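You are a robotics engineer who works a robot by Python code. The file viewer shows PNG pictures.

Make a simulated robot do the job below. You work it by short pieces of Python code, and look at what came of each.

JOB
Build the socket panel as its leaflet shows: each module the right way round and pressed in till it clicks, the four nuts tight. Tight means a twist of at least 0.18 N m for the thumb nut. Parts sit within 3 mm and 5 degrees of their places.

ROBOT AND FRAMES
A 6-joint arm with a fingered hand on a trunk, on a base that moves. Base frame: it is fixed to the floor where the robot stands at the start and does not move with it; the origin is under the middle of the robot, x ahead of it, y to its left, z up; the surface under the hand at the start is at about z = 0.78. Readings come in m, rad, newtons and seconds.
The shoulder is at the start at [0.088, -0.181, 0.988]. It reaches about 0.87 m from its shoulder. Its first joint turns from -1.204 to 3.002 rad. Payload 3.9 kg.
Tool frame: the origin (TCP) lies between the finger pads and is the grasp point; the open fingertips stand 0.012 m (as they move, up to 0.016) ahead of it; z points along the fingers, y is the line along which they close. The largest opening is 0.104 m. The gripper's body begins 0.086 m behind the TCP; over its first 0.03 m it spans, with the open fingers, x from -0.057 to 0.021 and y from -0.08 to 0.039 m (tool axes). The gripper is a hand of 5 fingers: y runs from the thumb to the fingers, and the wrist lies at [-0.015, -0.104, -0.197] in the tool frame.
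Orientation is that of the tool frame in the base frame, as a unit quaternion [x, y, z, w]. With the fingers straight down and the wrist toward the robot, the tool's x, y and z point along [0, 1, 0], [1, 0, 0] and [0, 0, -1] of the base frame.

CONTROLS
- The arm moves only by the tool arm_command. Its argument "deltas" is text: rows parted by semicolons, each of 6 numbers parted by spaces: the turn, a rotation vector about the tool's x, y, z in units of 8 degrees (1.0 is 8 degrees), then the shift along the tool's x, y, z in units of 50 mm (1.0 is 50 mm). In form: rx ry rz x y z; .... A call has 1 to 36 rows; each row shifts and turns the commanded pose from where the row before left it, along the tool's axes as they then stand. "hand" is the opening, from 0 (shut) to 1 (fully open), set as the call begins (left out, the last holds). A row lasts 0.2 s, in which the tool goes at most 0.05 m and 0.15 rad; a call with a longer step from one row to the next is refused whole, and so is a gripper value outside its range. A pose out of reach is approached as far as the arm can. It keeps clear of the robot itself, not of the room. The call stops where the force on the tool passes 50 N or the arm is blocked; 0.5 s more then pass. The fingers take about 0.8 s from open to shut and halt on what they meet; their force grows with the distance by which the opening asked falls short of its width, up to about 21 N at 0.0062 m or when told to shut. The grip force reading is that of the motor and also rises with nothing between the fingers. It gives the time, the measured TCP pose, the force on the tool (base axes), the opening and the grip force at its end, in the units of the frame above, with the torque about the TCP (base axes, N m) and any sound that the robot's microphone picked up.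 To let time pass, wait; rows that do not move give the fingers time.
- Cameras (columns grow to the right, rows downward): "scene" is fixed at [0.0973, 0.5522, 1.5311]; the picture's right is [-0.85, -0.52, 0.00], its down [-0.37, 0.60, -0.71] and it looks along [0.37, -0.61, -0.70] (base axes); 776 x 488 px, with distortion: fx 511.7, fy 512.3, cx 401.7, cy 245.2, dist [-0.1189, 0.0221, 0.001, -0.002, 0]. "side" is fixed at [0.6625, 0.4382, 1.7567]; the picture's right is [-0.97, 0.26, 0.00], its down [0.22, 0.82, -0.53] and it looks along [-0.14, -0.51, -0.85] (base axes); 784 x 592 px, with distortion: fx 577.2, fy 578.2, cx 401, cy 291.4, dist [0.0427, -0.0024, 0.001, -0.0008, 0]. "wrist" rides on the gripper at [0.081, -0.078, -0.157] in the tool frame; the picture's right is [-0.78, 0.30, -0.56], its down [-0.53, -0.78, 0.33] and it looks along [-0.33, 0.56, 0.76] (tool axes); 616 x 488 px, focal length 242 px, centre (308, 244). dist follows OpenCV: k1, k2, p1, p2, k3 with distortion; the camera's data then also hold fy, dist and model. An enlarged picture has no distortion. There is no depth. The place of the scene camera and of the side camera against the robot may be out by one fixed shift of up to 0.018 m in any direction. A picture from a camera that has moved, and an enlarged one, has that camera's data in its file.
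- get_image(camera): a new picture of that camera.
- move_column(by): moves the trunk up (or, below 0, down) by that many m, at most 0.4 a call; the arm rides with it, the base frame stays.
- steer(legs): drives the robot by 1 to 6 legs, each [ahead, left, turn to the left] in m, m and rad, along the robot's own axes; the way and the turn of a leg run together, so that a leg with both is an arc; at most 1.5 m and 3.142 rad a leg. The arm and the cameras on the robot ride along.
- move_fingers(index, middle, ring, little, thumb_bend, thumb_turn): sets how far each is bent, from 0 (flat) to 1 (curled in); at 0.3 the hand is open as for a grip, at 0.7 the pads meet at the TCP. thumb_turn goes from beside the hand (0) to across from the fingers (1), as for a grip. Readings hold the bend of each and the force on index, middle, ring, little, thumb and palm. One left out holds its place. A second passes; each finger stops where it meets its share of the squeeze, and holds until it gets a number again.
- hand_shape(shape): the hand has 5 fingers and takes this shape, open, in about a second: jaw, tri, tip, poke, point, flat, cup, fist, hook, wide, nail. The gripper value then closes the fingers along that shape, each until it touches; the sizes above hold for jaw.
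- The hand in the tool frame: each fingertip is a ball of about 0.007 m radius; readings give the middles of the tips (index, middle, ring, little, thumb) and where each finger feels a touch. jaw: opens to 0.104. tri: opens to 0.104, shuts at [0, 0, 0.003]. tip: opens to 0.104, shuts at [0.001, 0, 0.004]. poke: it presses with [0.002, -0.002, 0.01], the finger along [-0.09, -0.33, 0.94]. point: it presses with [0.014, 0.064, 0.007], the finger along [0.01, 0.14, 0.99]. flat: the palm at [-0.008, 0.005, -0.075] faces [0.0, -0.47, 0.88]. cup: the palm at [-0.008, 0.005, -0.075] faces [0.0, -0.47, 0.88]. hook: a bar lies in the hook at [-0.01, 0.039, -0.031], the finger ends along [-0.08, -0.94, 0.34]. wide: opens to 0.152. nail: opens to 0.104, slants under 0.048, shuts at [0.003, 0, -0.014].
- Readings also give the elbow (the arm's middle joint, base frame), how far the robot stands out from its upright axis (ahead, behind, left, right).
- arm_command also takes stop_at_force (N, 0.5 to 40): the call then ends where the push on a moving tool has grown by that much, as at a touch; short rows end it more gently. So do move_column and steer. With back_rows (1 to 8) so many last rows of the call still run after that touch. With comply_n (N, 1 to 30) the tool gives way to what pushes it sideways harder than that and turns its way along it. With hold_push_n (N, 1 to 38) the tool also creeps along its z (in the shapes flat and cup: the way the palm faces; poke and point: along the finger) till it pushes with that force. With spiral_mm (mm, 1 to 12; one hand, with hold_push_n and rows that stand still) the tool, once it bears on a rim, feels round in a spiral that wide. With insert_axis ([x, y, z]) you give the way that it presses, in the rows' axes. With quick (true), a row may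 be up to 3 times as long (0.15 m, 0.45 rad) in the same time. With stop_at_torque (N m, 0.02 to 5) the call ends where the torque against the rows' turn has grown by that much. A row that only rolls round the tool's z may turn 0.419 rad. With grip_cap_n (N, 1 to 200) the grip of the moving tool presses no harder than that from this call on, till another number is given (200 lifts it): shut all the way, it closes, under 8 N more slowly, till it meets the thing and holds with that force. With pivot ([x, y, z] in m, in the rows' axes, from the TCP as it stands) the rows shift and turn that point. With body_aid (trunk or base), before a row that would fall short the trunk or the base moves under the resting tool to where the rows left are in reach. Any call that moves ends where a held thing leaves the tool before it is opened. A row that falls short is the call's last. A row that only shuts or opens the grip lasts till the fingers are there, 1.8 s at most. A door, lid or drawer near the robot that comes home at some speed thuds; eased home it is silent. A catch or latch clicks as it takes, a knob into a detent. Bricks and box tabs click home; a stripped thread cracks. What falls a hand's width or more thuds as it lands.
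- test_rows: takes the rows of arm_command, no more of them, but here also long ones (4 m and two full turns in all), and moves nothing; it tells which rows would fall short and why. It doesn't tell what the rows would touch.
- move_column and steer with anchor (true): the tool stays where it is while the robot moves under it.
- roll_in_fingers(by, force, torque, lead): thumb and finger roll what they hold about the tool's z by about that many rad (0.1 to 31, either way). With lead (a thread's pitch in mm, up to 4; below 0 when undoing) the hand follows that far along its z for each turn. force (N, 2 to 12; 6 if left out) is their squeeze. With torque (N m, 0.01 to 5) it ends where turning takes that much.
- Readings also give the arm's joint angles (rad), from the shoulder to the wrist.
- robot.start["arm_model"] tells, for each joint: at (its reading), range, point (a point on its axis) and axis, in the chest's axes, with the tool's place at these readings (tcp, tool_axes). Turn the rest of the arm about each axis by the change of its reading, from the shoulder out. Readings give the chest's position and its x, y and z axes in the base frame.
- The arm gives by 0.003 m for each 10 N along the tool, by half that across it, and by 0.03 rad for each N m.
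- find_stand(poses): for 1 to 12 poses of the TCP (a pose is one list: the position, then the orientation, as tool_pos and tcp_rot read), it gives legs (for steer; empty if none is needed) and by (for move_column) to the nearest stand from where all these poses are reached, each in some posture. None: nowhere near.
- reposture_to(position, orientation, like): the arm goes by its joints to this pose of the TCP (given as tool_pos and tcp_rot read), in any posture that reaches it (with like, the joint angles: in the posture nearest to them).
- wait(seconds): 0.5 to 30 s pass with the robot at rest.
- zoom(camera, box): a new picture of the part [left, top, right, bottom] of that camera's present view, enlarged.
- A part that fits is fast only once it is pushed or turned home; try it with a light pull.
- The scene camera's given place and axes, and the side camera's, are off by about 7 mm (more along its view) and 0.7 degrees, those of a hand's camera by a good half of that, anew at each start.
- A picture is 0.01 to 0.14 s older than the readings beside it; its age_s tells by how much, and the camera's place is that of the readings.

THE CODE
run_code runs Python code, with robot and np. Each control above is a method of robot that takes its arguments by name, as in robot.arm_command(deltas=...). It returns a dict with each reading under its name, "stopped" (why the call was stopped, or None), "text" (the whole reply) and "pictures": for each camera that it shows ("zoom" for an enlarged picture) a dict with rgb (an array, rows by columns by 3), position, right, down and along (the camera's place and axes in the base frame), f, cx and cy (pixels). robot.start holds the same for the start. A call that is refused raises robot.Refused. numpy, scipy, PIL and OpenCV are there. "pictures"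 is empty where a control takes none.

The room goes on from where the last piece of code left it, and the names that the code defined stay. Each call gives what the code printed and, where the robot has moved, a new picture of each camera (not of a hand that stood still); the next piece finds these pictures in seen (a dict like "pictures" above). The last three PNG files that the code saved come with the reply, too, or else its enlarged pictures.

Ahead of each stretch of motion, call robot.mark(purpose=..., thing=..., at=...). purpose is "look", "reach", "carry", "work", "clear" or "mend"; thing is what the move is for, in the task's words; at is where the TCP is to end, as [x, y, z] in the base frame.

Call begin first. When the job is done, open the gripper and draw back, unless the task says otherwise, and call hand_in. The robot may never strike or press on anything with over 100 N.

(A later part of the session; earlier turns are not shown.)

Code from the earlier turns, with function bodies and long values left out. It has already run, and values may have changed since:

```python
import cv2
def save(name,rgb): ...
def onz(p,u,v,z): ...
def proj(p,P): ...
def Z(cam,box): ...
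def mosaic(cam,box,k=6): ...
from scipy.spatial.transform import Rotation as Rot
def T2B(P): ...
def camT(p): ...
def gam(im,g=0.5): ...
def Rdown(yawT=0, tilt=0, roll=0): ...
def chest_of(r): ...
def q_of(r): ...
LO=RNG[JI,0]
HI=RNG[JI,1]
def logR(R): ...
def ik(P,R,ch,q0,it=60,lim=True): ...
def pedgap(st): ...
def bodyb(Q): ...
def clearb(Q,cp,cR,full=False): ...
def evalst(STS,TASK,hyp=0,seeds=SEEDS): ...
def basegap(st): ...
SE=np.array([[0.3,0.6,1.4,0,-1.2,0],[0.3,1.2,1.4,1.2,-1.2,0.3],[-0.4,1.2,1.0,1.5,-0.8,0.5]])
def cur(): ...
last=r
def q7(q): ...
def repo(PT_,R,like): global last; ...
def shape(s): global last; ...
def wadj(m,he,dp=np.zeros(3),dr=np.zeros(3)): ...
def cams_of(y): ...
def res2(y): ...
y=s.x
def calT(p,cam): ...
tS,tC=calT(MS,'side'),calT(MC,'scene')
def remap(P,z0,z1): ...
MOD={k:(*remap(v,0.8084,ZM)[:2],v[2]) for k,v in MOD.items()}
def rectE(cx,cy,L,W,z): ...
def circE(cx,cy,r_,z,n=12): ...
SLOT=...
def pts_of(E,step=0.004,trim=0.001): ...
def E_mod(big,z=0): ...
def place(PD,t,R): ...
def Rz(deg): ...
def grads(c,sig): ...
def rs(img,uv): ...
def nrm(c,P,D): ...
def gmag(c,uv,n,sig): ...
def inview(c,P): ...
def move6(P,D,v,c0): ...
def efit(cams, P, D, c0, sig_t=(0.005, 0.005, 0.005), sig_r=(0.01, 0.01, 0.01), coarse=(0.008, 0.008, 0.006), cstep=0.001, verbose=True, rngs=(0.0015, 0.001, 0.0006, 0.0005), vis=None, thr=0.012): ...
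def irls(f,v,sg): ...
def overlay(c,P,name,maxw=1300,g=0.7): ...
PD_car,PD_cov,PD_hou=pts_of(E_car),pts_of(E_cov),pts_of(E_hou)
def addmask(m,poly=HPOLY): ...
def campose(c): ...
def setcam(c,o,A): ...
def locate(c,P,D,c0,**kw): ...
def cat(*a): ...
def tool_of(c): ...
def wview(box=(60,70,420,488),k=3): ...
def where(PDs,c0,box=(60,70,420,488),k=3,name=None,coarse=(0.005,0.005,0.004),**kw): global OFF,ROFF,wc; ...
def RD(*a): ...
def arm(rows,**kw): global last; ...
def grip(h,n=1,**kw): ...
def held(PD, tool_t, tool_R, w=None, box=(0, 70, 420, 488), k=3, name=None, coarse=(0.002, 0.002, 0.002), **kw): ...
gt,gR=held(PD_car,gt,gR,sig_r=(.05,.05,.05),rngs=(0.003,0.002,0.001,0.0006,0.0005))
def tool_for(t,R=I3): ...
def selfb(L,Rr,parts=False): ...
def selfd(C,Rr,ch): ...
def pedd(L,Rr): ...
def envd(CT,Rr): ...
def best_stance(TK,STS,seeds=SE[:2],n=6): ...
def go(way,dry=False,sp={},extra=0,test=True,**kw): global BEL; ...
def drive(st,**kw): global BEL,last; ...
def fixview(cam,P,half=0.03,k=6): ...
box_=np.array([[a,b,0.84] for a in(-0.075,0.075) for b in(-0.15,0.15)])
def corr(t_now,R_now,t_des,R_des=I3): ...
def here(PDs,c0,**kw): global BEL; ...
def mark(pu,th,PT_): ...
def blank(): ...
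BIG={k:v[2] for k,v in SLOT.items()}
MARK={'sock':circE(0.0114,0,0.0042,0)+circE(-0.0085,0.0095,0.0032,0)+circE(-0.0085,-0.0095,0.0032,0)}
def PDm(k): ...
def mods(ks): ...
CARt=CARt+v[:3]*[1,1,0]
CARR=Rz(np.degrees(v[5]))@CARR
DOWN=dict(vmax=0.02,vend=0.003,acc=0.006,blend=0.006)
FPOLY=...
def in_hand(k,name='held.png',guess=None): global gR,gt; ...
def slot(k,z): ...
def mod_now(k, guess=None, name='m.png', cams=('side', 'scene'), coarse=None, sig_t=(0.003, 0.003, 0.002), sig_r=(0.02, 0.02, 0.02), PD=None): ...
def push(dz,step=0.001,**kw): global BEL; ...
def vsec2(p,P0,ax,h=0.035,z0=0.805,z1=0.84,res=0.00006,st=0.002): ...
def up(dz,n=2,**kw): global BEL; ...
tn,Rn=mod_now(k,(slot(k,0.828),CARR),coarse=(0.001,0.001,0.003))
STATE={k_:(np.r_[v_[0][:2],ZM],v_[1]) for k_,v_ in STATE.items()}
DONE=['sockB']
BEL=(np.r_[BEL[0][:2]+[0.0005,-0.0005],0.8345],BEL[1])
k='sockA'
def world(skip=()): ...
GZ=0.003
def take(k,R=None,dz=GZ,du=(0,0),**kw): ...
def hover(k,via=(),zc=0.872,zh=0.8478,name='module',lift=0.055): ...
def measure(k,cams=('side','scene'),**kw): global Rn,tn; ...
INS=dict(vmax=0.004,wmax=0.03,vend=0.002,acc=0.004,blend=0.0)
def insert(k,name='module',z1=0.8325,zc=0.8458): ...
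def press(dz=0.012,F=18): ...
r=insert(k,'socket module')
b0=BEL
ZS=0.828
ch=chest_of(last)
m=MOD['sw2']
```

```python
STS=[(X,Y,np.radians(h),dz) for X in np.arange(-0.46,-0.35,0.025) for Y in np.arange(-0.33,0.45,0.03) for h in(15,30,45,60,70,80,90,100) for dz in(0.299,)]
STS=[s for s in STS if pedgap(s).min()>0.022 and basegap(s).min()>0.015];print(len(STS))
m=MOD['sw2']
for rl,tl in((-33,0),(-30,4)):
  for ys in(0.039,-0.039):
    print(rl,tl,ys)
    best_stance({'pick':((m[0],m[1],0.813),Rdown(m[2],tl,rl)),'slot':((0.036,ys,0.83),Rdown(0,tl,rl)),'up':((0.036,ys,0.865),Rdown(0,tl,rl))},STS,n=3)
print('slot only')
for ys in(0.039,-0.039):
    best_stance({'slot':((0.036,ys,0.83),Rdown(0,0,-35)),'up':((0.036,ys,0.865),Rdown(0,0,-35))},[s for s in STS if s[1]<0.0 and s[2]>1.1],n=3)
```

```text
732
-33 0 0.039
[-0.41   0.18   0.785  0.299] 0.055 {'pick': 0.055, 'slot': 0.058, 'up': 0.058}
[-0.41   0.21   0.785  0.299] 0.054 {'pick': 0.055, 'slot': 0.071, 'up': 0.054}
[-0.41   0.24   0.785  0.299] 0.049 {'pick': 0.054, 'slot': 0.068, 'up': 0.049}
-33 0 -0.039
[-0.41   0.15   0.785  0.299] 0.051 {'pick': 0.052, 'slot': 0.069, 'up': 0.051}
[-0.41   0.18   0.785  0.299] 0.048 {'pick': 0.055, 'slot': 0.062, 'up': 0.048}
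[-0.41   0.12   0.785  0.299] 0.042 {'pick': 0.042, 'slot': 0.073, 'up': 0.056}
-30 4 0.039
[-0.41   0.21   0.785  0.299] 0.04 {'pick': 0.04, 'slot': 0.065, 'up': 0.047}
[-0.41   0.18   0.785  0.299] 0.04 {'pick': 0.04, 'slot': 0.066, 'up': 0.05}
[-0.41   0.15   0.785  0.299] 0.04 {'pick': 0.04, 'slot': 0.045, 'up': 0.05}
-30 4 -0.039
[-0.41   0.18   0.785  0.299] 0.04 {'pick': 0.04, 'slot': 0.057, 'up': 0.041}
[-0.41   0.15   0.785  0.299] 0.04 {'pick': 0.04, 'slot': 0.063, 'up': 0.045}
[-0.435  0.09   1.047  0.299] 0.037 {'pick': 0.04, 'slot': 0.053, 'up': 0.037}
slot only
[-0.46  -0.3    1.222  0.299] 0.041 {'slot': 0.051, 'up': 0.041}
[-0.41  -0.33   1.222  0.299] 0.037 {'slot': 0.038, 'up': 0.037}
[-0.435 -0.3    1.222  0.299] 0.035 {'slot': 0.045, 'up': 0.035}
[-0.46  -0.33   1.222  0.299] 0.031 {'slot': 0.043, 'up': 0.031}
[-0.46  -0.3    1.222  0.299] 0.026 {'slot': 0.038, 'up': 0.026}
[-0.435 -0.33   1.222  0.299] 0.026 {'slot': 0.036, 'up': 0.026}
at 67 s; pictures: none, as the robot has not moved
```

```python
STS=[(X,Y,np.radians(h),dz) for X in np.arange(-0.51,-0.35,0.025) for Y in np.arange(-0.1,0.45,0.03) for h in(15,30,45,52,60,68,75) for dz in(0.299,)]
STS=[s for s in STS if pedgap(s).min()>0.022 and basegap(s).min()>0.015];print(len(STS))
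def scores(TK,STS,seeds=SE[:2]):
    EV=evalst(STS,TK,seeds=seeds)
    return {k:np.where(v[1]&(v[0][...,4]<-0.2),np.minimum(np.minimum(v[2]*2,v[3]+0.005),(v[4]-0.05)*0.15),-1).max(1) for k,v in EV.items()}
def pp(nm,rl,ys=None,tl=0):
    m=MOD[nm];x_,y_=SLOT[nm][:2];y_=y_ if ys is None else ys
    return {'p':((m[0],m[1],0.813),Rdown(m[2],tl,rl)),'pu':((m[0],m[1],0.85),Rdown(m[2],tl,rl)),'s':((x_,y_,0.83),Rdown(0,tl,rl)),'u':((x_,y_,0.865),Rdown(0,tl,rl))}
def mn(d): return np.min(list(d.values()),0)
SC={}
for rl in(-33,-40):
    for ys in(0.039,-0.039): SC['sw2',rl,ys]=mn(scores(pp('sw2',rl,ys),STS))
for rl in(-30,0,20,35):
    for ys in(0.039,-0.039): SC['sw1',rl,ys]=mn(scores(pp('sw1',rl,ys),STS))
for a in[k for k in SC if k[0]=='sw2']:
    for b in[k for k in SC if k[0]=='sw1' and k[2]!=a[2]]:
        s_=np.minimum(SC[a],SC[b]);i=np.argmax(s_);print(a,b,np.round(STS[i],3),s_[i].round(3),'| sw1 alone',SC[b].max().round(3),np.round(STS[np.argmax(SC[b])],2))
```

```text
679
('sw2', -33, 0.039) ('sw1', -30, -0.039) [-0.41   0.05   1.309  0.299] -0.001 | sw1 alone -0.001 [-0.41  0.05  1.31  0.3 ]
('sw2', -33, 0.039) ('sw1', 0, -0.039) [-0.51  -0.1    0.262  0.299] -1.0 | sw1 alone -1.0 [-0.51 -0.1   0.26  0.3 ]
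('sw2', -33, 0.039) ('sw1', 20, -0.039) [-0.385 -0.1    1.309  0.299] -0.005 | sw1 alone -0.005 [-0.38 -0.1   1.31  0.3 ]
('sw2', -33, 0.039) ('sw1', 35, -0.039) [-0.51  -0.1    0.262  0.299] -1.0 | sw1 alone -0.006 [-0.41 -0.1   1.19  0.3 ]
('sw2', -33, -0.039) ('sw1', -30, 0.039) [-0.41   0.05   1.309  0.299] 0.005 | sw1 alone 0.017 [-0.46  0.08  1.31  0.3 ]
('sw2', -33, -0.039) ('sw1', 0, 0.039) [-0.435 -0.04   1.309  0.299] 0.003 | sw1 alone 0.016 [-0.46 -0.04  1.31  0.3 ]
('sw2', -33, -0.039) ('sw1', 20, 0.039) [-0.435 -0.07   1.309  0.299] -0.0 | sw1 alone 0.023 [-0.48 -0.1   1.31  0.3 ]
('sw2', -33, -0.039) ('sw1', 35, 0.039) [-0.385 -0.1    1.309  0.299] -0.002 | sw1 alone 0.018 [-0.51 -0.1   1.19  0.3 ]
('sw2', -40, 0.039) ('sw1', -30, -0.039) [-0.385  0.05   1.309  0.299] -0.004 | sw1 alone -0.001 [-0.41  0.05  1.31  0.3 ]
('sw2', -40, 0.039) ('sw1', 0, -0.039) [-0.51  -0.1    0.262  0.299] -1.0 | sw1 alone -1.0 [-0.51 -0.1   0.26  0.3 ]
('sw2', -40, 0.039) ('sw1', 20, -0.039) [-0.385 -0.1    1.309  0.299] -0.005 | sw1 alone -0.005 [-0.38 -0.1   1.31  0.3 ]
('sw2', -40, 0.039) ('sw1', 35, -0.039) [-0.51  -0.1    0.262  0.299] -1.0 | sw1 alone -0.006 [-0.41 -0.1   1.19  0.3 ]
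('sw2', -40, -0.039) ('sw1', -30, 0.039) [-0.435  0.05   1.309  0.299] 0.011 | sw1 alone 0.017 [-0.46  0.08  1.31  0.3 ]
('sw2', -40, -0.039) ('sw1', 0, 0.039) [-0.41  -0.01   1.309  0.299] -0.004 | sw1 alone 0.016 [-0.46 -0.04  1.31  0.3 ]
('sw2', -40, -0.039) ('sw1', 20, 0.039) [-0.385 -0.07   1.309  0.299] -0.006 | sw1 alone 0.023 [-0.48 -0.1   1.31  0.3 ]
('sw2', -40, -0.039) ('sw1', 35, 0.039) [-0.385 -0.1    1.309  0.299] -0.006 | sw1 alone 0.018 [-0.51 -0.1   1.19  0.3 ]
at 67 s; pictures: none, as the robot has not moved
```

```python
STS=[(X,Y,np.radians(h),0.299) for X in np.arange(-0.47,-0.38,0.01) for Y in np.arange(-0.15,0.02,0.015) for h in(75,80,85,90,95)]
SB1=best_stance(pp('sw1',0),STS,n=3)
mark('clear','socket module',(0.036,0.078,0.87))
b0=BEL;up(0.0068,2);BEL=(b0[0]+[0,0,0.0005],b0[1])
def release(h=0.52,dz=0.03,R=None):
    grip(h);go([(BEL[0]+[0,0,dz],BEL[1] if R is None else R)],sp=dict(vmax=0.02,vend=0.012,acc=0.01),test=False)
release(dz=0.035)
def carrier_now():
    global CARt,CARR
    vs,vc=fixview('side',box_-[0,0,0.02],0.01),fixview('scene',box_-[0,0,0.02],0.01)
    P,D=place(pts_of(rectE(0,0,0.1497,0.296,0)+sum([rectE(a,b,0.0388,0.0472 if big else 0.0212,0) for q,(a,b,big) in SLOT.items() if q not in DONE],[])),CARt,CARR)
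    v=efit([vs,vc],P,D,CARt,coarse=None,sig_t=(.002,.002,.0003),sig_r=(.0005,.0005,.01));CARt=CARt+v[:3]*[1,1,0];CARR=Rz(np.degrees(v[5]))@CARR;print('carrier',CARt,np.degrees(logR(CARR))[2])
    for q in DONE: STATE[q]=(slot(q,ZS),CARR)
    return vs,vc
vs,vc=carrier_now();overlay(vs,cat(*mods(DONE))[0],'a.png')
```

```text
[-0.42  -0.09   1.484  0.299] 0.026 {'p': 0.026, 'pu': 0.03, 's': 0.047, 'u': 0.027}
[-0.41  -0.09   1.484  0.299] 0.025 {'p': 0.025, 'pu': 0.027, 's': 0.046, 'u': 0.026}
[-0.4   -0.09   1.484  0.299] 0.025 {'p': 0.025, 'pu': 0.025, 's': 0.044, 'u': 0.026}
t 68.1 stop None T [0.0354 0.0772 0.8316] F [1.3, 0.0, 1.5] M [0.03, -0.04, 0.04] w 0.0365 ff [10.0, 11.0, 0.1, 0.1, 20.4, 0.1]
   touch : [[0.0079, 0.0226, 0.0038], [-0.0091, 0.022, 0.0042], None, None, [-0.0006, -0.0236, 0.0029]]
t 69.5 stop None T [0.035  0.0769 0.8312] F [0.8, 0.0, -0.6] M [0.05, -0.02, 0.0] w 0.0543 ff [0.0, 0.1, 0.0, 0.0, 0.0, 0.0]
   mean force : [0.19, 0.05, 0.75]
   tips [[0.0087, 0.0346, 0.0046], [-0.0095, 0.0338, 0.0037], [-0.0001, -0.035, 0.0032]] gripF 0.0
rows 3 ikerr 0.0000 clear board/wedge/wall/table [0.1   0.157 0.383 0.084] self 0.102 jmargin 0.21 maxdq 0.04 |q6|min 1.72 qend [-0.35  0.43  2.08 -0.24 -1.8   1.65]
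t 71.3 stop None T [0.0362 0.0777 0.8647] F [0.2, -0.8, 0.0] M [0.01, 0.0, 0.0] w 0.0542 ff [0.0, 0.1, 0.1, 0.0, 0.0, 0.0]
   read-bel mm [ 0.6 -0.1 -1.7] deg [-0.26  0.3  -0.22]
efit shift mm [-0.01  0.14 -0.13] turn deg [-0.02 -0.06 -0.  ] n [398, 488] of [518, 518] med res mm 0.091
carrier [-0.0001 -0.0003  0.8156] 0.303649801187335
at 71 s; pictures: scene, wrist, side, a.png
```

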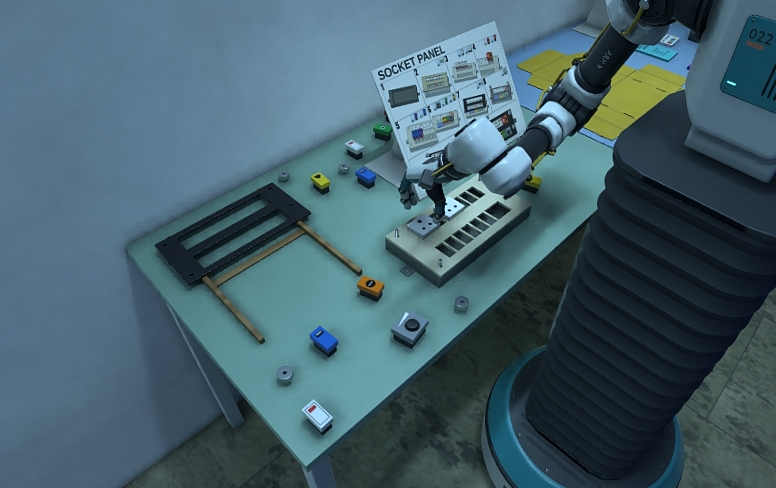

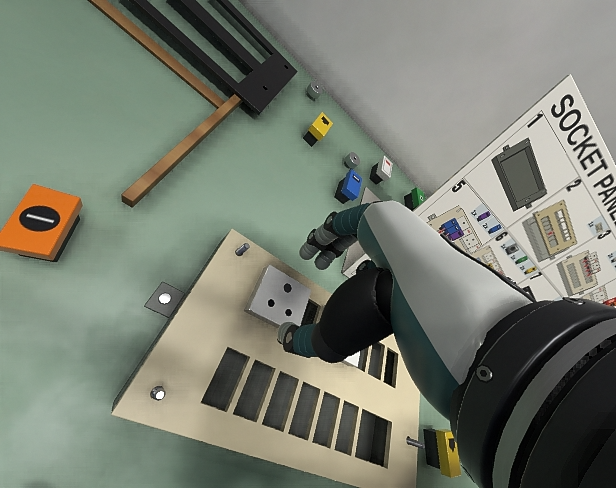

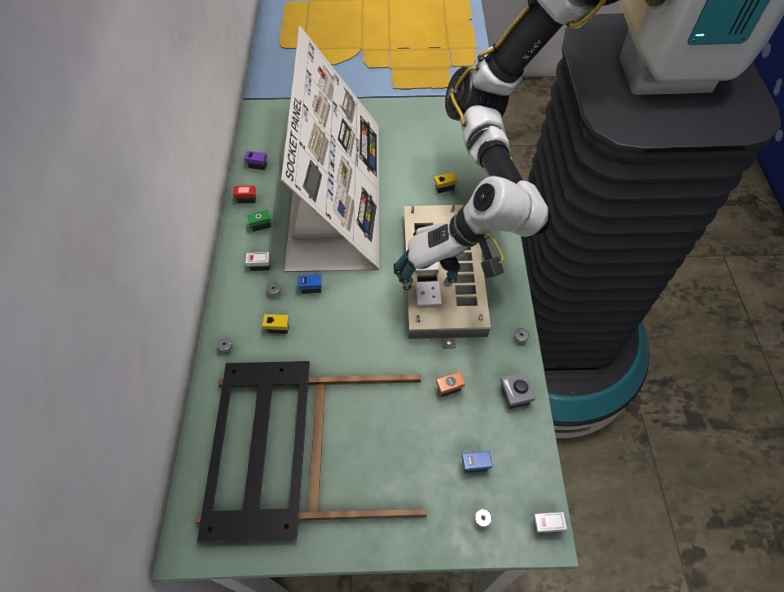

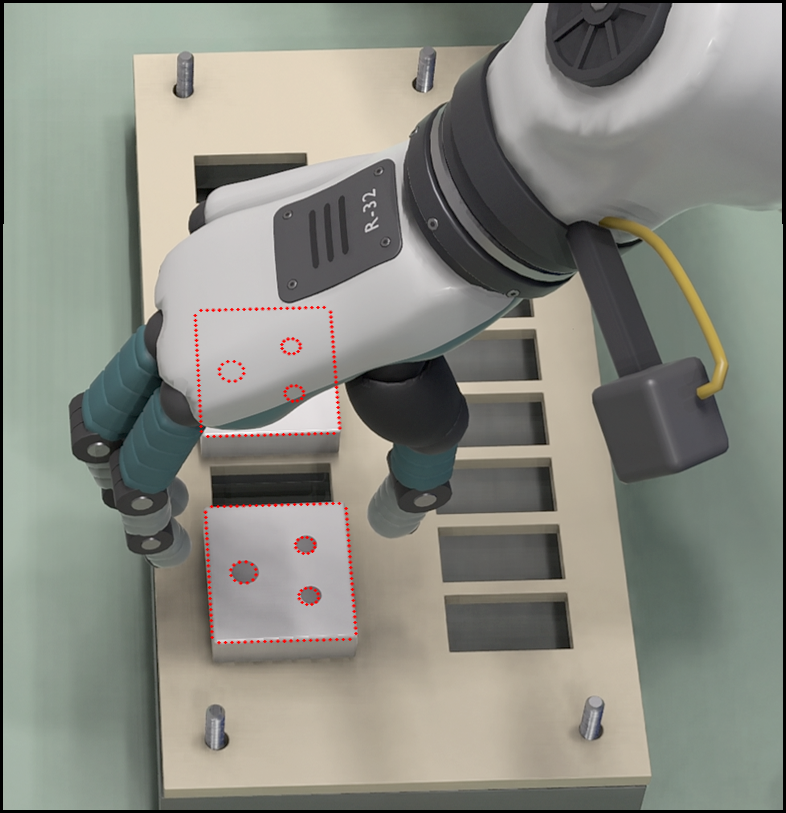

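```python
VW=[tS,tC]+[camT(cams_of(y)[i]) for i in range(3)]
def modimg(c,t,R,h=(0.027,0.017),res=0.0001,z=0.0004):
    u=np.arange(h[0],-h[0],-res)-res/2;v_=np.arange(h[1],-h[1],-res)-res/2;U,V=np.meshgrid(u,v_,indexing='ij')
    P=np.stack([U,V,np.full_like(U,z)],-1)@R.T+t;uv=proj(c,P).astype(np.float32);return cv2.remap(c['rgb'],uv[...,0],uv[...,1],cv2.INTER_CUBIC)
ims=[]
for k in('sw1','red','orange','blue1','purple','yel1','green'):
    im=modimg(tS,*STATE[k]).copy()
    for a in range(-25,26,5):
        for b in range(-15,16,5): cv2.circle(im,(int(170-b*10),int(270-a*10)),2 if a and b else 3,(0,255,255),-1)
    ims.append(im)
im=modimg(tS,*STATE['dim'],h=(0.027,0.034)).copy()
for a in range(-25,26,5):
    for b in range(-30,31,5): cv2.circle(im,(int(340-b*10),int(270-a*10)),2 if a and b else 3,(0,255,255),-1)
save('a.png',np.hstack(ims[:4]));save('b.png',np.hstack(ims[4:]+[im]))
```

```text
at 71 s; pictures: a.png, b.png
```

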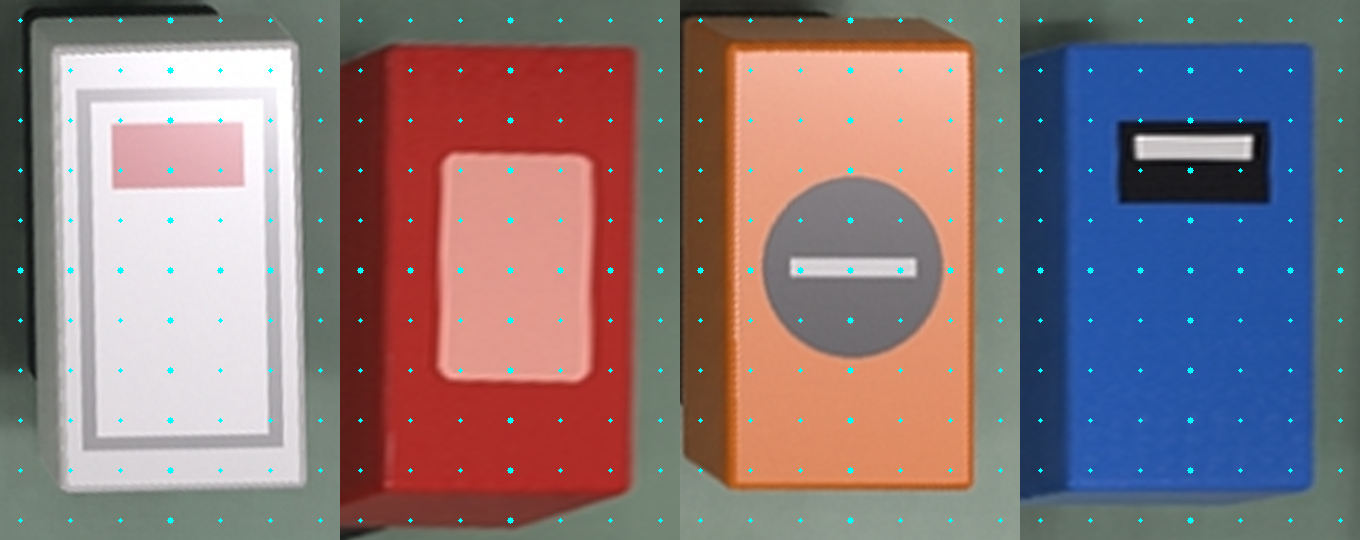

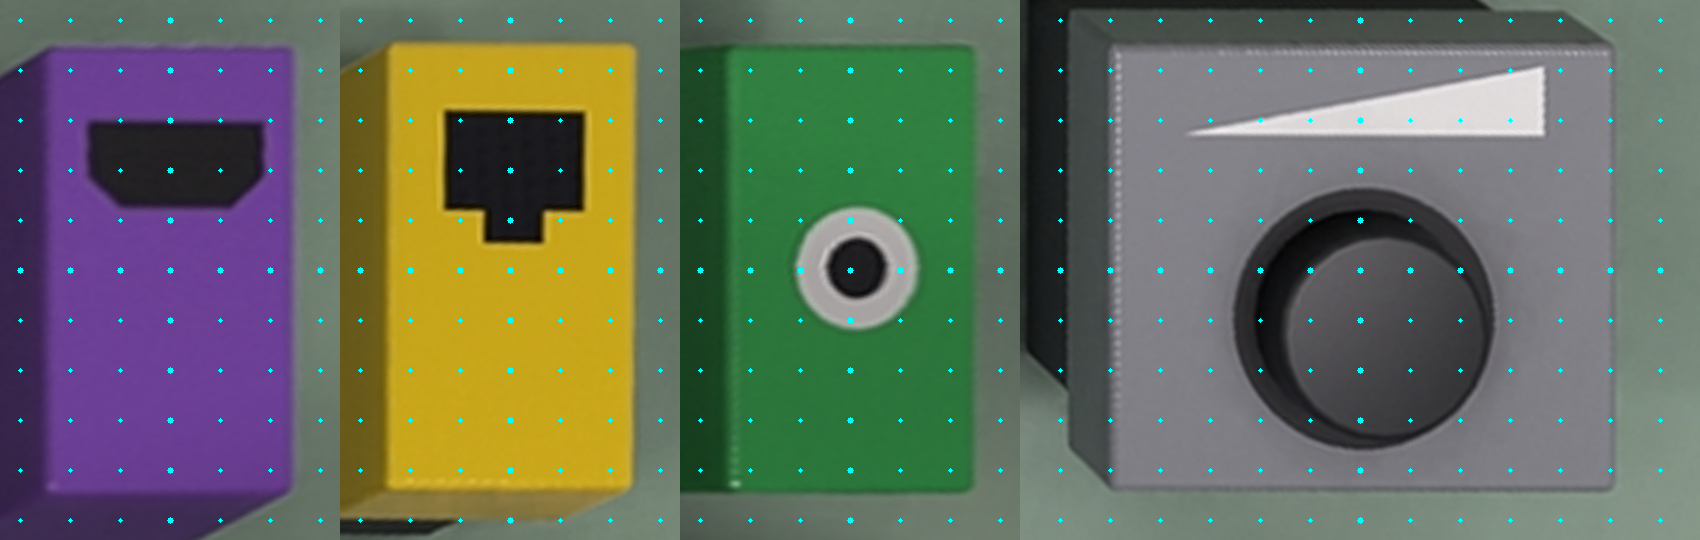

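```python
zd=0.0006
def polyE(p,z): p=[np.array([a*1e-3,b*1e-3,z]) for a,b in p];return [(p[i],p[(i+1)%len(p)]) for i in range(len(p))]
MARK.update(sw=rectE(0.0112,0,0.0064,0.013,zd),red=rectE(0,0,0.0226,0.0152,zd),orange=circE(0,0,0.009,zd,24)+rectE(0,0,0.0019,0.0125,zd+0.0003),blue=rectE(0.0106,0,0.008,0.015,zd),
 purple=polyE([(14.6,8.7),(9.2,8.7),(6.1,5.6),(6.1,-5.6),(9.2,-8.7),(14.6,-8.7)],zd),yel=polyE([(15.7,7),(5.8,7),(5.8,3),(2.5,3),(2.5,-3),(5.8,-3),(5.8,-7),(15.7,-7)],zd),green=circE(0,0,0.006,zd,16)+circE(0,0,0.003,zd+0.0003,10),
 dim=circE(-0.005,0,0.013,zd,30)+polyE([(13.4,17.6),(13.4,-18),(20.2,-18)],zd))
def PDm(k):
    mk=[v for q,v in MARK.items() if k.startswith(q)][0]
    return pts_of(E_mod(BIG[k])+mk,0.0015,0.0006)
for k in STATE:
    if k in DONE: continue
    t_,R_=STATE[k];cs={'red':[tS],'purple':[tS],'green':[tS,tC],'sw2':[tS,tC],'sw1':[tS,tC,VW[4]],'blue2':[tS,tC,VW[4]]}.get(k,[tS,tC,VW[3]])
    P,D=place(PDm(k),t_,R_);print(k,end=' ');v=efit(cs,P,D,t_,coarse=None,sig_t=(.002,.002,.0001),sig_r=(.0002,.0002,.03),rngs=(0.001,0.0007,0.0005,0.0004))
    STATE[k]=(t_+v[:3]*[1,1,0],Rz(np.degrees(v[5]))@R_);MOD[k]=(*STATE[k][0][:2],np.degrees(logR(STATE[k][1])[2]))
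k='sw1';m=MOD[k];mark('reach','switch module',(m[0],m[1],0.8135))
drive((-0.41,-0.09,1.484,0.299))
go([((0.03,0.3,0.87),RD(0)),((m[0],m[1],0.855),RD(m[2])),((m[0],m[1],0.838),RD(m[2]))],hand=0.6,sp=dict(vend=0.005))
```

```text
sw1 efit shift mm [ 0.25 -0.92 -0.14] turn deg [ 0.   -0.    1.15] n [110, 110, 110] of [110, 110, 110] med res mm 0.090
sw2 efit shift mm [ 0.37 -0.79 -0.07] turn deg [-0.   -0.   -0.16] n [110, 110] of [110, 110] med res mm 0.050
red efit shift mm [ 0.1  -0.32 -0.  ] turn deg [ 0.   -0.   -0.68] n [134] of [134] med res mm 0.048
orange efit shift mm [ 0.24 -0.19 -0.23] turn deg [-0.    0.    0.13] n [128, 128, 128] of [128, 128, 128] med res mm 0.092
blue1 efit shift mm [ 0.24 -0.43 -0.22] turn deg [0.   0.   0.19] n [116, 110, 116] of [116, 116, 116] med res mm 0.060
blue2 efit shift mm [-0.15 -0.25  0.01] turn deg [0.   0.   0.43] n [115, 116, 116] of [116, 116, 116] med res mm 0.153
purple efit shift mm [ 0.07 -0.37 -0.01] turn deg [ 0.    0.   -0.12] n [114] of [114] med res mm 0.048
yel1 efit shift mm [ 0.28 -0.41 -0.24] turn deg [ 0.    0.   -0.29] n [118, 118, 118] of [118, 118, 118] med res mm 0.125
yel2 efit shift mm [ 0.07 -0.51 -0.24] turn deg [ 0.    0.   -0.17] n [118, 118, 118] of [118, 118, 118] med res mm 0.077
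green efit shift mm [ 0.22 -0.44 -0.07] turn deg [ 0.    0.   -0.13] n [114, 114] of [114, 114] med res mm 0.061
dim efit shift mm [ 0.26 -0.29  0.05] turn deg [ 0.    0.   -0.06] n [203, 200, 180] of [203, 203, 180] med res mm 0.094
t 73.0 stop None T [0.0308 0.1289 0.8656] F [-0.2, 0.1, 0.9] M [-0.04, -0.01, 0.0] w 0.0542 ff [0.1, 0.0, 0.0, 0.0, 0.1, 0.0]
stance [-0.4117 -0.0915  1.4919  0.298 ]
rows 14 ikerr 0.0000 clear board/wedge/wall/table [0.15  0.219 0.387 0.081] self 0.025 jmargin 0.21 maxdq 0.15 |q6|min 1.37 qend [ 0.8  -0.16  0.51 -0.77 -1.37  1.74]
t 76.9 stop None T [-0.1277  0.4825  0.8406] F [0.2, 0.0, -0.1] M [-0.01, 0.0, 0.0] w 0.0613 ff [0.1, 0.0, 0.1, 0.0, 0.0, 0.0]
   read-bel mm [ 2.4 -0.1  1.9] deg [0.   0.   0.16]
at 77 s; pictures: scene, wrist, side
```

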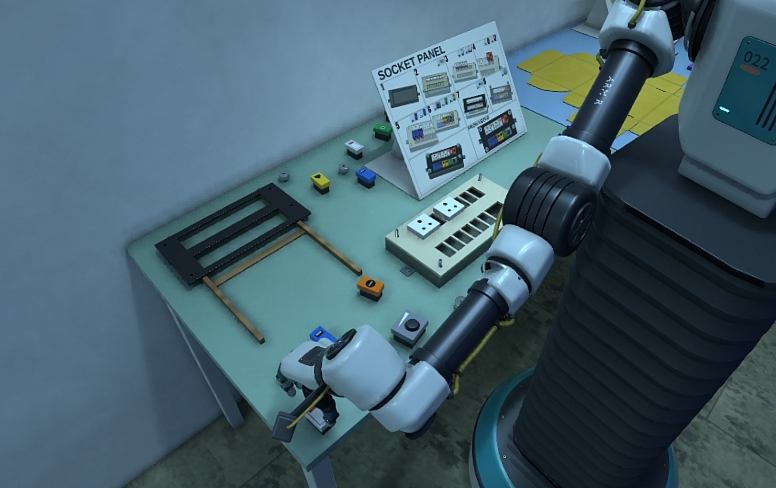

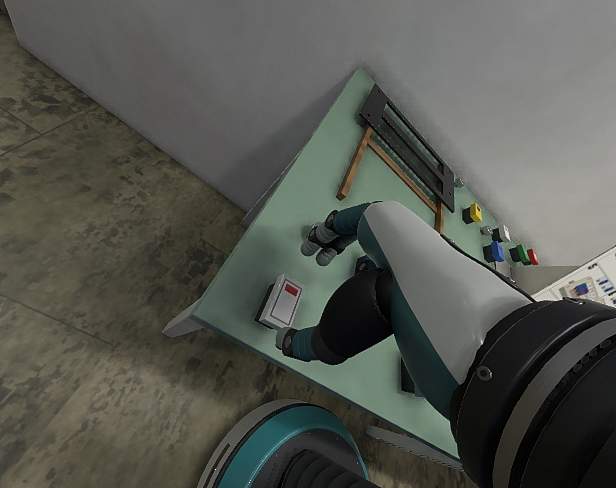

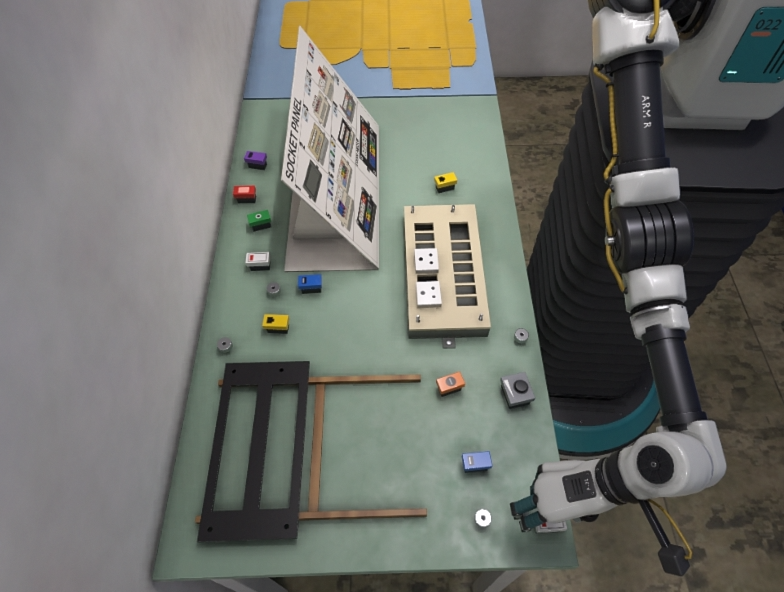

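```python
def near(k,skip=(),name=None,box=(60,20,460,488),**kw):
    return here(world(skip)+mods([k])*2,STATE[k][0],box=box,name=name,sig_r=(.003,.003,.003),**kw)
near(k,['red','purple','green','sw2','blue1','yel1','orange','blue2','dim','yel2'],box=(200,50,480,400),name='ov.png')
g7=setcam(Z('wrist',[340,380,480,488]),*campose(wc));save('g7.png',gam(g7['rgb']))
print(np.linalg.norm((BEL[0]-STATE[k][0])[:2]))
assert np.linalg.norm((BEL[0]-STATE[k][0])[:2])<0.006
take(k);hover(k,via=[tool_for((0.0,0.25,0.875),CARR)],name='switch module',zc=0.868,zh=0.8478);measure(k)
```

```text
efit shift mm [-1.84 -0.67 -0.2 ] turn deg [-0.   -0.05  0.04] n [823] of [826] med res mm 0.112
tool [-0.1265  0.4835  0.8408] off mm [1.2 1.  0.2] rot vs down [ 0.17 -0.04  2.97] roff [ 0.17 -0.04  0.16]
0.004015807024981276
rows 4 ikerr 0.0000 clear board/wedge/wall/table [0.446 0.489 0.547 0.057] self 0.078 jmargin 0.25 maxdq 0.06 |q6|min 1.28 qend [ 0.85 -0.15  0.33 -0.78 -1.28  1.83]
t 78.0 stop None T [-0.1339  0.4804  0.8122] F [0.3, -0.3, 0.3] M [0.01, 0.0, -0.01] w 0.0613 ff [0.0, 0.1, 0.0, 0.0, 0.0, 0.0]
   read-bel mm [-2.3 -1.1 -1.1] deg [ 0.    0.   -0.25]
t 79.3 stop None T [-0.1338  0.4805  0.8124] F [-0.2, 0.1, -0.2] M [-0.01, 0.0, -0.04] w 0.0392 ff [8.5, 7.5, 0.1, 0.0, 16.0, 0.0]
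   mean force : [0.11, 0.01, 0.11]
   touch : [[0.0081, 0.0219, 0.0036], [-0.009, 0.0225, 0.0039], None, None, [0.0003, -0.0225, 0.0025]]
   tips [[0.0084, 0.0262, 0.0036], [-0.009, 0.0266, 0.0043], [-0.0002, -0.0282, 0.003]] gripF 21.3
efit shift mm [ 0.38  0.27 -0.69] turn deg [ 0.58 -2.8   0.78] n [104] of [108] med res mm 0.040
in hand [0.0004 0.0003 0.0023] [-2.8   0.58 -0.78]
rows 20 ikerr 0.0000 clear board/wedge/wall/table [0.094 0.13  0.383 0.07 ] self -0.010 jmargin 0.21 maxdq 0.22 |q6|min 1.34 qend [-0.88  0.73  2.24 -0.17 -1.48  2.07]
t 83.8 stop None T [0.0314 0.0338 0.8513] F [-0.4, 0.3, 1.3] M [0.0, 0.02, 0.01] w 0.0354 ff [10.6, 10.2, 0.0, 0.0, 20.3, 0.0]
   touch : [[0.009, 0.0214, 0.0035], [-0.0087, 0.0219, 0.0042], None, None, [0.0001, -0.024, 0.003]]
   read-bel mm [-2.8 -3.6  1.4] deg [-0.06  0.18 -0.3 ]
efit shift mm [0.38 0.27 0.15] turn deg [-0.04 -0.08 -0.13] n [600] of [657] med res mm 0.093
tool [0.0311 0.0346 0.8506] off mm [-0.3  0.9 -0.7] rot vs down [ 2.77 -0.33  1.01] roff [0.02 0.07 0.24]
efit shift mm [-0.23  0.07 -0.06] turn deg [ 0.83 -0.22  0.74] n [106, 105, 100] of [110, 110, 110] med res mm 0.126
module [0.0311 0.0352 0.8482] off slot mm [-4.6  -3.68] deg [0.8  0.03 0.68]
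at 84 s; pictures: scene, wrist, side, g7.png, held.png, m.png
```

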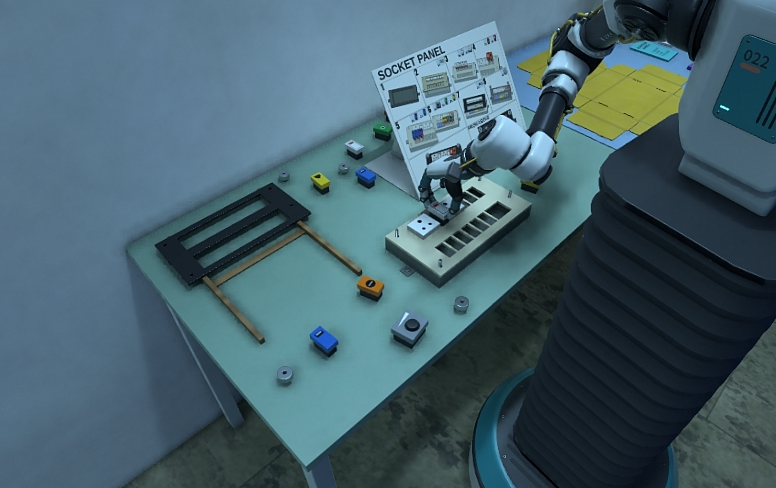

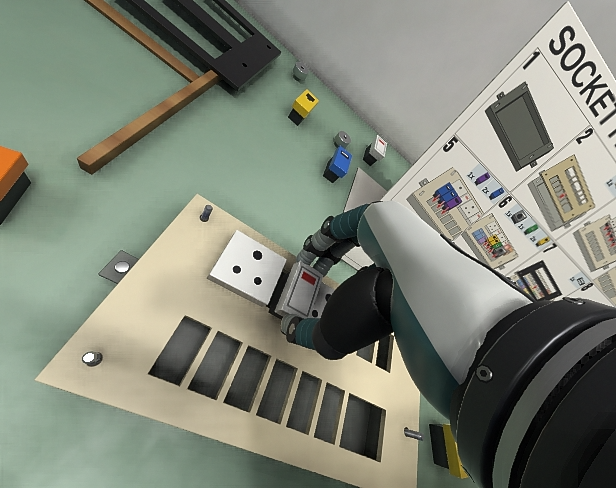

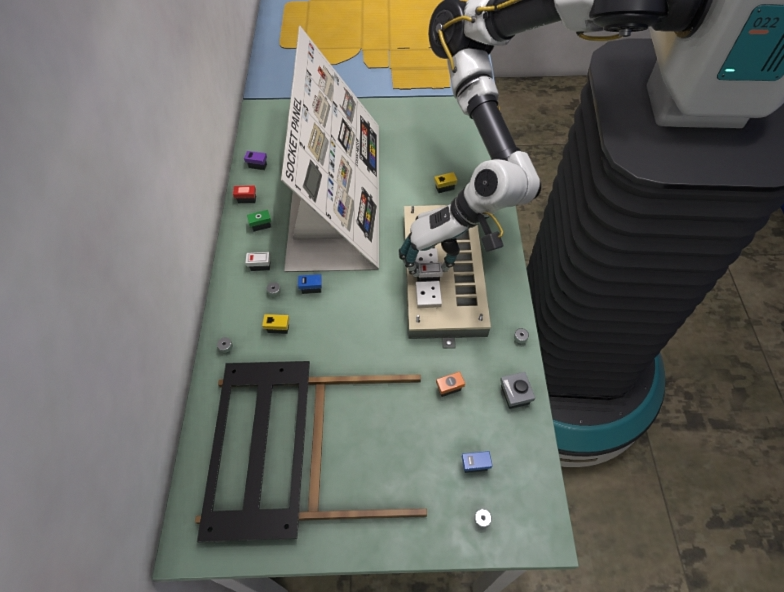

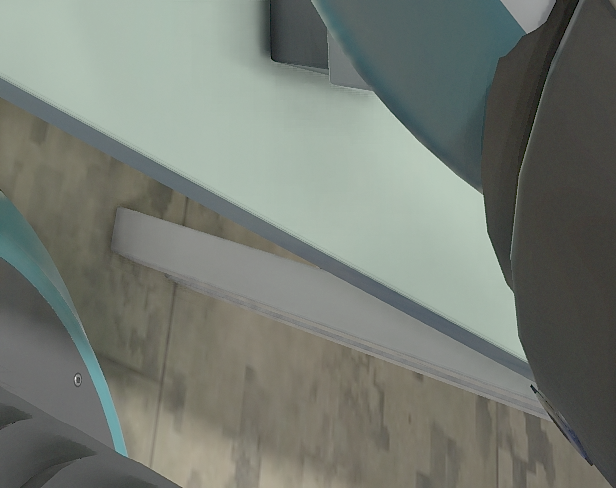

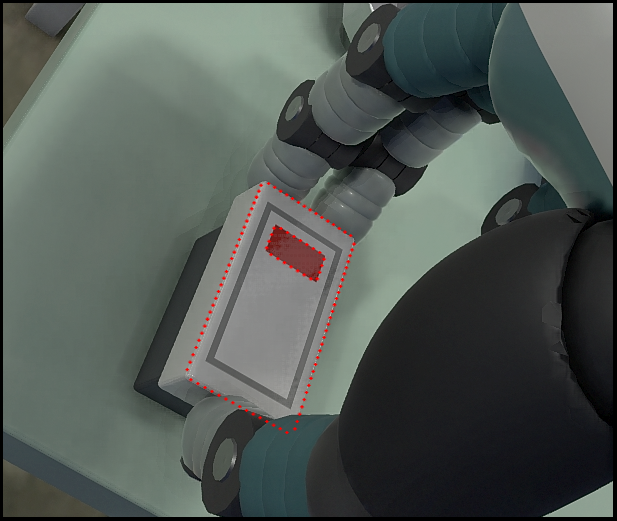

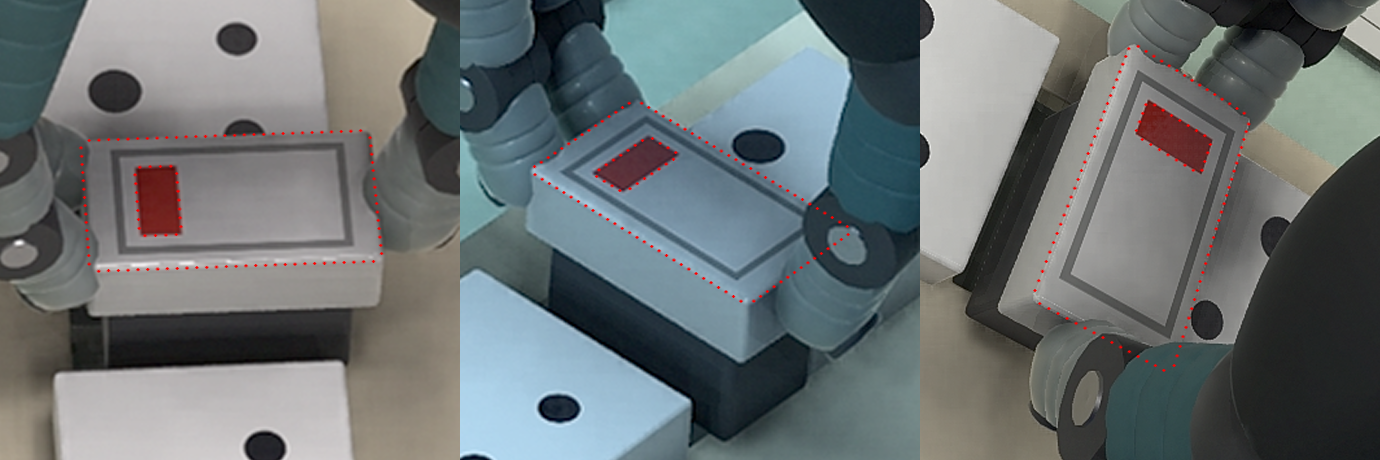

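```python
for uv in[(119,207),(112,249),(124,262)]: print('leg',onz(g7,*uv,0.0))
t_,R_=STATE['yel1']
a=vsec2(tS,t_+R_[:,1]*0.0102,-R_[:,0],h=0.028,z0=0.778,z1=0.802,res=0.00005);b=vsec2(tC,t_-R_[:,0]*0.019,-R_[:,1],h=0.028,z0=0.778,z1=0.802,res=0.00005)
for im,hw in((a,0.019),(b,0.0102)):
    for s_ in(-1,1): im[::6,int((0.028+s_*hw)/0.00005)]=(255,0,0)
save('a.png',np.vstack([a,b]))
```

```text
leg [-0.0918 -0.4827 -0.    ]
leg [-0.1294 -0.4828  0.    ]
leg [-0.1352 -0.5029  0.    ]
at 84 s; pictures: a.png
```

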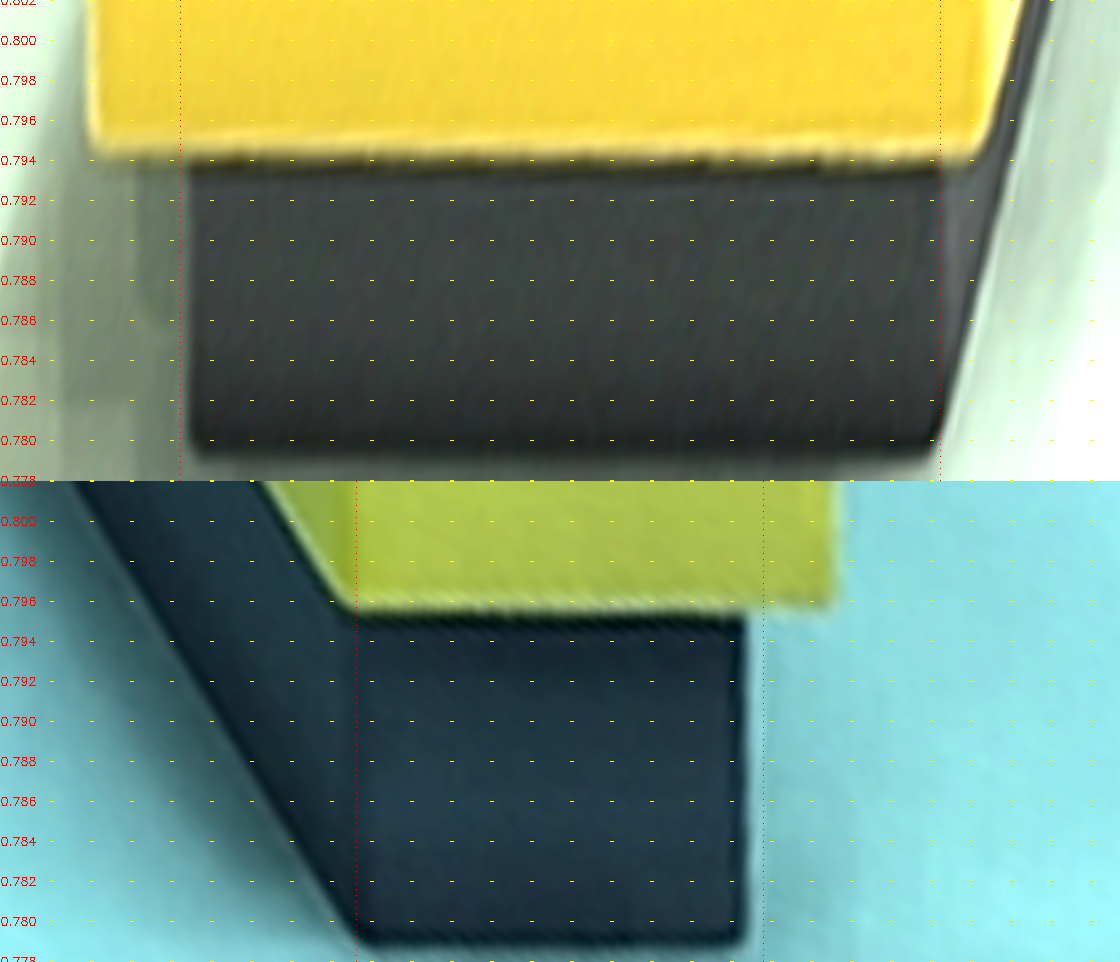

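```python
def boxes(k): 
    w=0.0508 if BIG[k] else 0.0248
    return [(np.array([0,0,-0.006]),np.array([0.0224,w/2,0.006])),(np.array([0,0,-0.021]),np.array([0.0188,w/2-0.0026,0.009]))]
def PD3(k):
    (c1,h1),(c2,h2)=boxes(k);E=rectE(0,0,2*h1[0]-0.0003,2*h1[1]-0.0003,-0.0118)+rectE(0,0,2*h2[0]-0.0003,2*h2[1]-0.0003,-0.0298)
    for a in(1,-1):
        for b in(1,-1):
            E+=[(np.array([a*(h2[0]-.0001),b*(h2[1]-.0001),-0.013]),np.array([a*(h2[0]-.0001),b*(h2[1]-.0001),-0.029])),(np.array([a*(h1[0]-.0001),b*(h1[1]-.0001),-0.001]),np.array([a*(h1[0]-.0001),b*(h1[1]-.0001),-0.011]))]
    return cat(PDm(k),pts_of(E,0.0012,0.0008))
def hitbox(P,o,t,R,c,h):
    p=(P-t)@R-c;d=(o-t)@R-c-p;d=np.where(np.abs(d)<1e-9,1e-9,d);a=(-h-p)/d;b=(h-p)/d;t0=np.minimum(a,b).max(1);t1=np.maximum(a,b).min(1)
    return (t1>np.maximum(t0,0))&(t0<1)
def hitcap(P,o,a,b,r_):
    m=np.zeros(len(P),bool);d=o-P;L=np.linalg.norm(d,axis=1);d=d/L[:,None]
    for s_ in np.linspace(0,1,max(2,int(np.linalg.norm(b-a)/0.004))):
        c=a+(b-a)*s_;t=np.clip(((c-P)*d).sum(1),0,L);m|=np.linalg.norm(P+d*t[:,None]-c,axis=1)<r_
    return m
def visible(c,P,k,t,R,fingers=True):
    o=np.array(c['position']);ok=np.ones(len(P),bool)
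    for cc,h in boxes(k): ok&=~hitbox(P,o,t,R,cc,h-0.0005)
    for q in DONE:
        if q!=k: cc,h=boxes(q)[0];ok&=~hitbox(P,o,*STATE[q],cc,h+0.0005)
    if abs(t[0])<0.08 and abs(t[1])<0.15: ok&=P[:,2]>0.8162
    if fingers:
        tp=np.array(last['fingertips'])
        for i in(0,1,4):
            a=tp[i];b=a+[0.001*(i==0),0.012*np.sign(a[1]),-0.03];ok&=~hitcap(P,o,BEL[0]+BEL[1]@a,BEL[0]+BEL[1]@b,0.0095)
    return ok
def mod_now(k,guess=None,name='m.png',cams=('side','scene'),coarse=None,sig_t=(.003,.003,.002),sig_r=(.03,.03,.03),cs=None):
    global CS
    tn,Rn=(BEL[0]+BEL[1]@gt,BEL[1]@gR) if guess is None else guess
    if cs is None: cs=[fixview(c,tn,0.04) for c in cams]+[setcam(addmask(mosaic('wrist',[235,215,375,345],4),FPOLY),*campose(wc))]
    CS=cs
    for PD,rn,co in((PDm(k),(0.0012,0.0008),coarse),(PD3(k),(0.001,0.0007,0.0005,0.0004),None)):
        P,D=place(PD,tn,Rn);vis=[visible(c,P,k,tn,Rn) for c in cs]
        v=efit(cs,P,D,tn,coarse=co,cstep=0.0005,sig_t=sig_t,sig_r=sig_r,rngs=rn,vis=vis,verbose=len(rn)>2);tn,Rn=tn+v[:3],Rot.from_rotvec(v[3:]).as_matrix()@Rn
    bt=tn+Rn@[0,0,-0.03]
    print('module',tn,'off slot mm',((tn-slot(k,0))[:2]*1000).round(2),'bottom',((bt-slot(k,0))[:2]*1000).round(2),'deg',np.degrees(logR(Rn@CARR.T)).round(2))
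    P,_=place(PD3(k),tn,Rn);ims=[]
    for c in cs:
        uv=proj(c,tn-[0,0,0.008]);s_=6500/(c['f']/((tn-c['position'])@c['along']))
        im=cv2.warpAffine(gam(c['rgb'],0.7),np.float32([[s_,0,230-s_*uv[0]],[0,s_,230-s_*uv[1]]]),(460,460),flags=cv2.INTER_CUBIC)
        for u,w_ in (proj(c,P[visible(c,P,k,tn,Rn)&inview(c,P)])-uv)*s_+[230,230]: cv2.circle(im,(int(round(u*8)),int(round(w_*8))),7,(255,0,0),-1,cv2.LINE_AA,3)
        ims.append(im)
    save(name,np.hstack(ims));return tn,Rn
tn,Rn=mod_now(k,(tn,Rn))
```

```text
efit shift mm [-0.13  0.04 -0.18] turn deg [ 1.18  0.32 -0.06] n [174, 144, 163] of [177, 165, 178] med res mm 0.124
module [0.031  0.0353 0.8481] off slot mm [-4.7  -3.65] bottom [-4.71 -2.66] deg [1.89 0.01 0.79]
at 84 s; pictures: m.png
```

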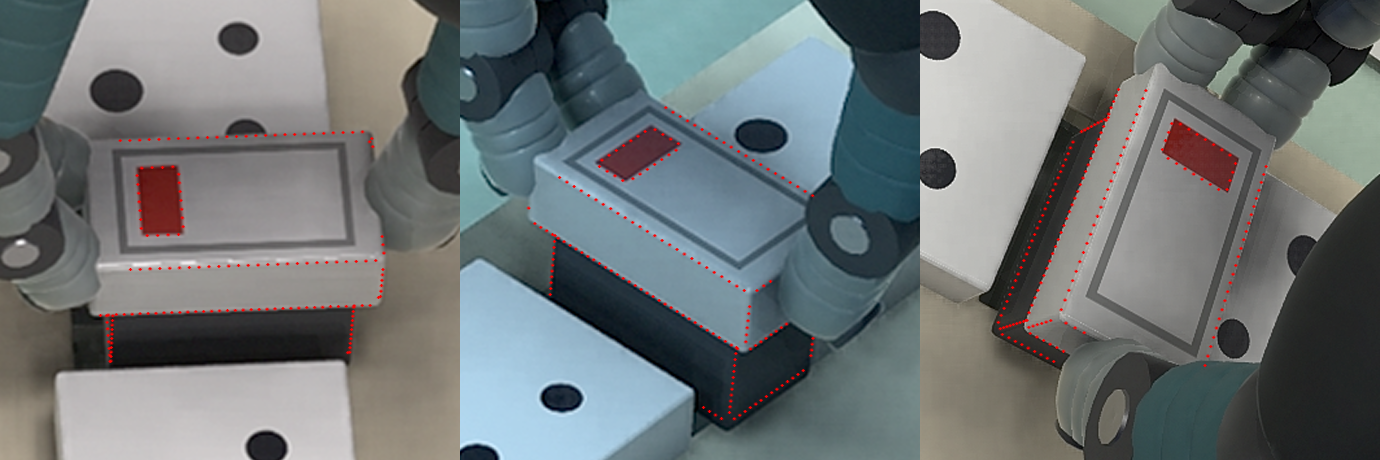

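```python
go([corr(tn,Rn,slot(k,0.8476),CARR)],sp=INS,stop_at_force=4)
measure(k,guess=(slot(k,0.8476),CARR))
```

```text
rows 2 ikerr 0.0000 clear board/wedge/wall/table [0.095 0.131 0.383 0.093] self 0.119 jmargin 0.28 maxdq 0.02 |q6|min 1.53 qend [-0.82  0.7   2.23 -0.14 -1.55  2.  ]
t 85.3 stop None T [0.0353 0.0399 0.8481] F [0.3, -1.1, -0.1] M [-0.04, -0.03, 0.0] w 0.0354 ff [10.5, 10.5, 0.0, 0.1, 20.7, 0.0]
   touch : [[0.0091, 0.0213, 0.0042], [-0.0087, 0.0205, 0.0044], None, None, [-0.0001, -0.0247, 0.0027]]
   read-bel mm [-0.7  2.4 -2.7] deg [ 0.17 -0.18 -0.36]
efit shift mm [ 0.2  -0.34 -1.27] turn deg [-0.02 -0.05 -0.01] n [598] of [647] med res mm 0.099
tool [0.0354 0.0395 0.849 ] off mm [ 0.1 -0.4  0.9] rot vs down [ 1.12 -0.46  0.05] roff [0.08 0.06 0.17]
efit shift mm [-0.24  0.31 -0.78] turn deg [ 4.13  0.37 -0.78] n [131, 129, 113] of [137, 137, 135] med res mm 0.308
module [0.0353 0.0383 0.8453] off slot mm [-0.42 -0.56] bottom [0.43 5.48] deg [11.61 -1.72  0.76]
at 85 s; pictures: scene, wrist, side, m.png
```

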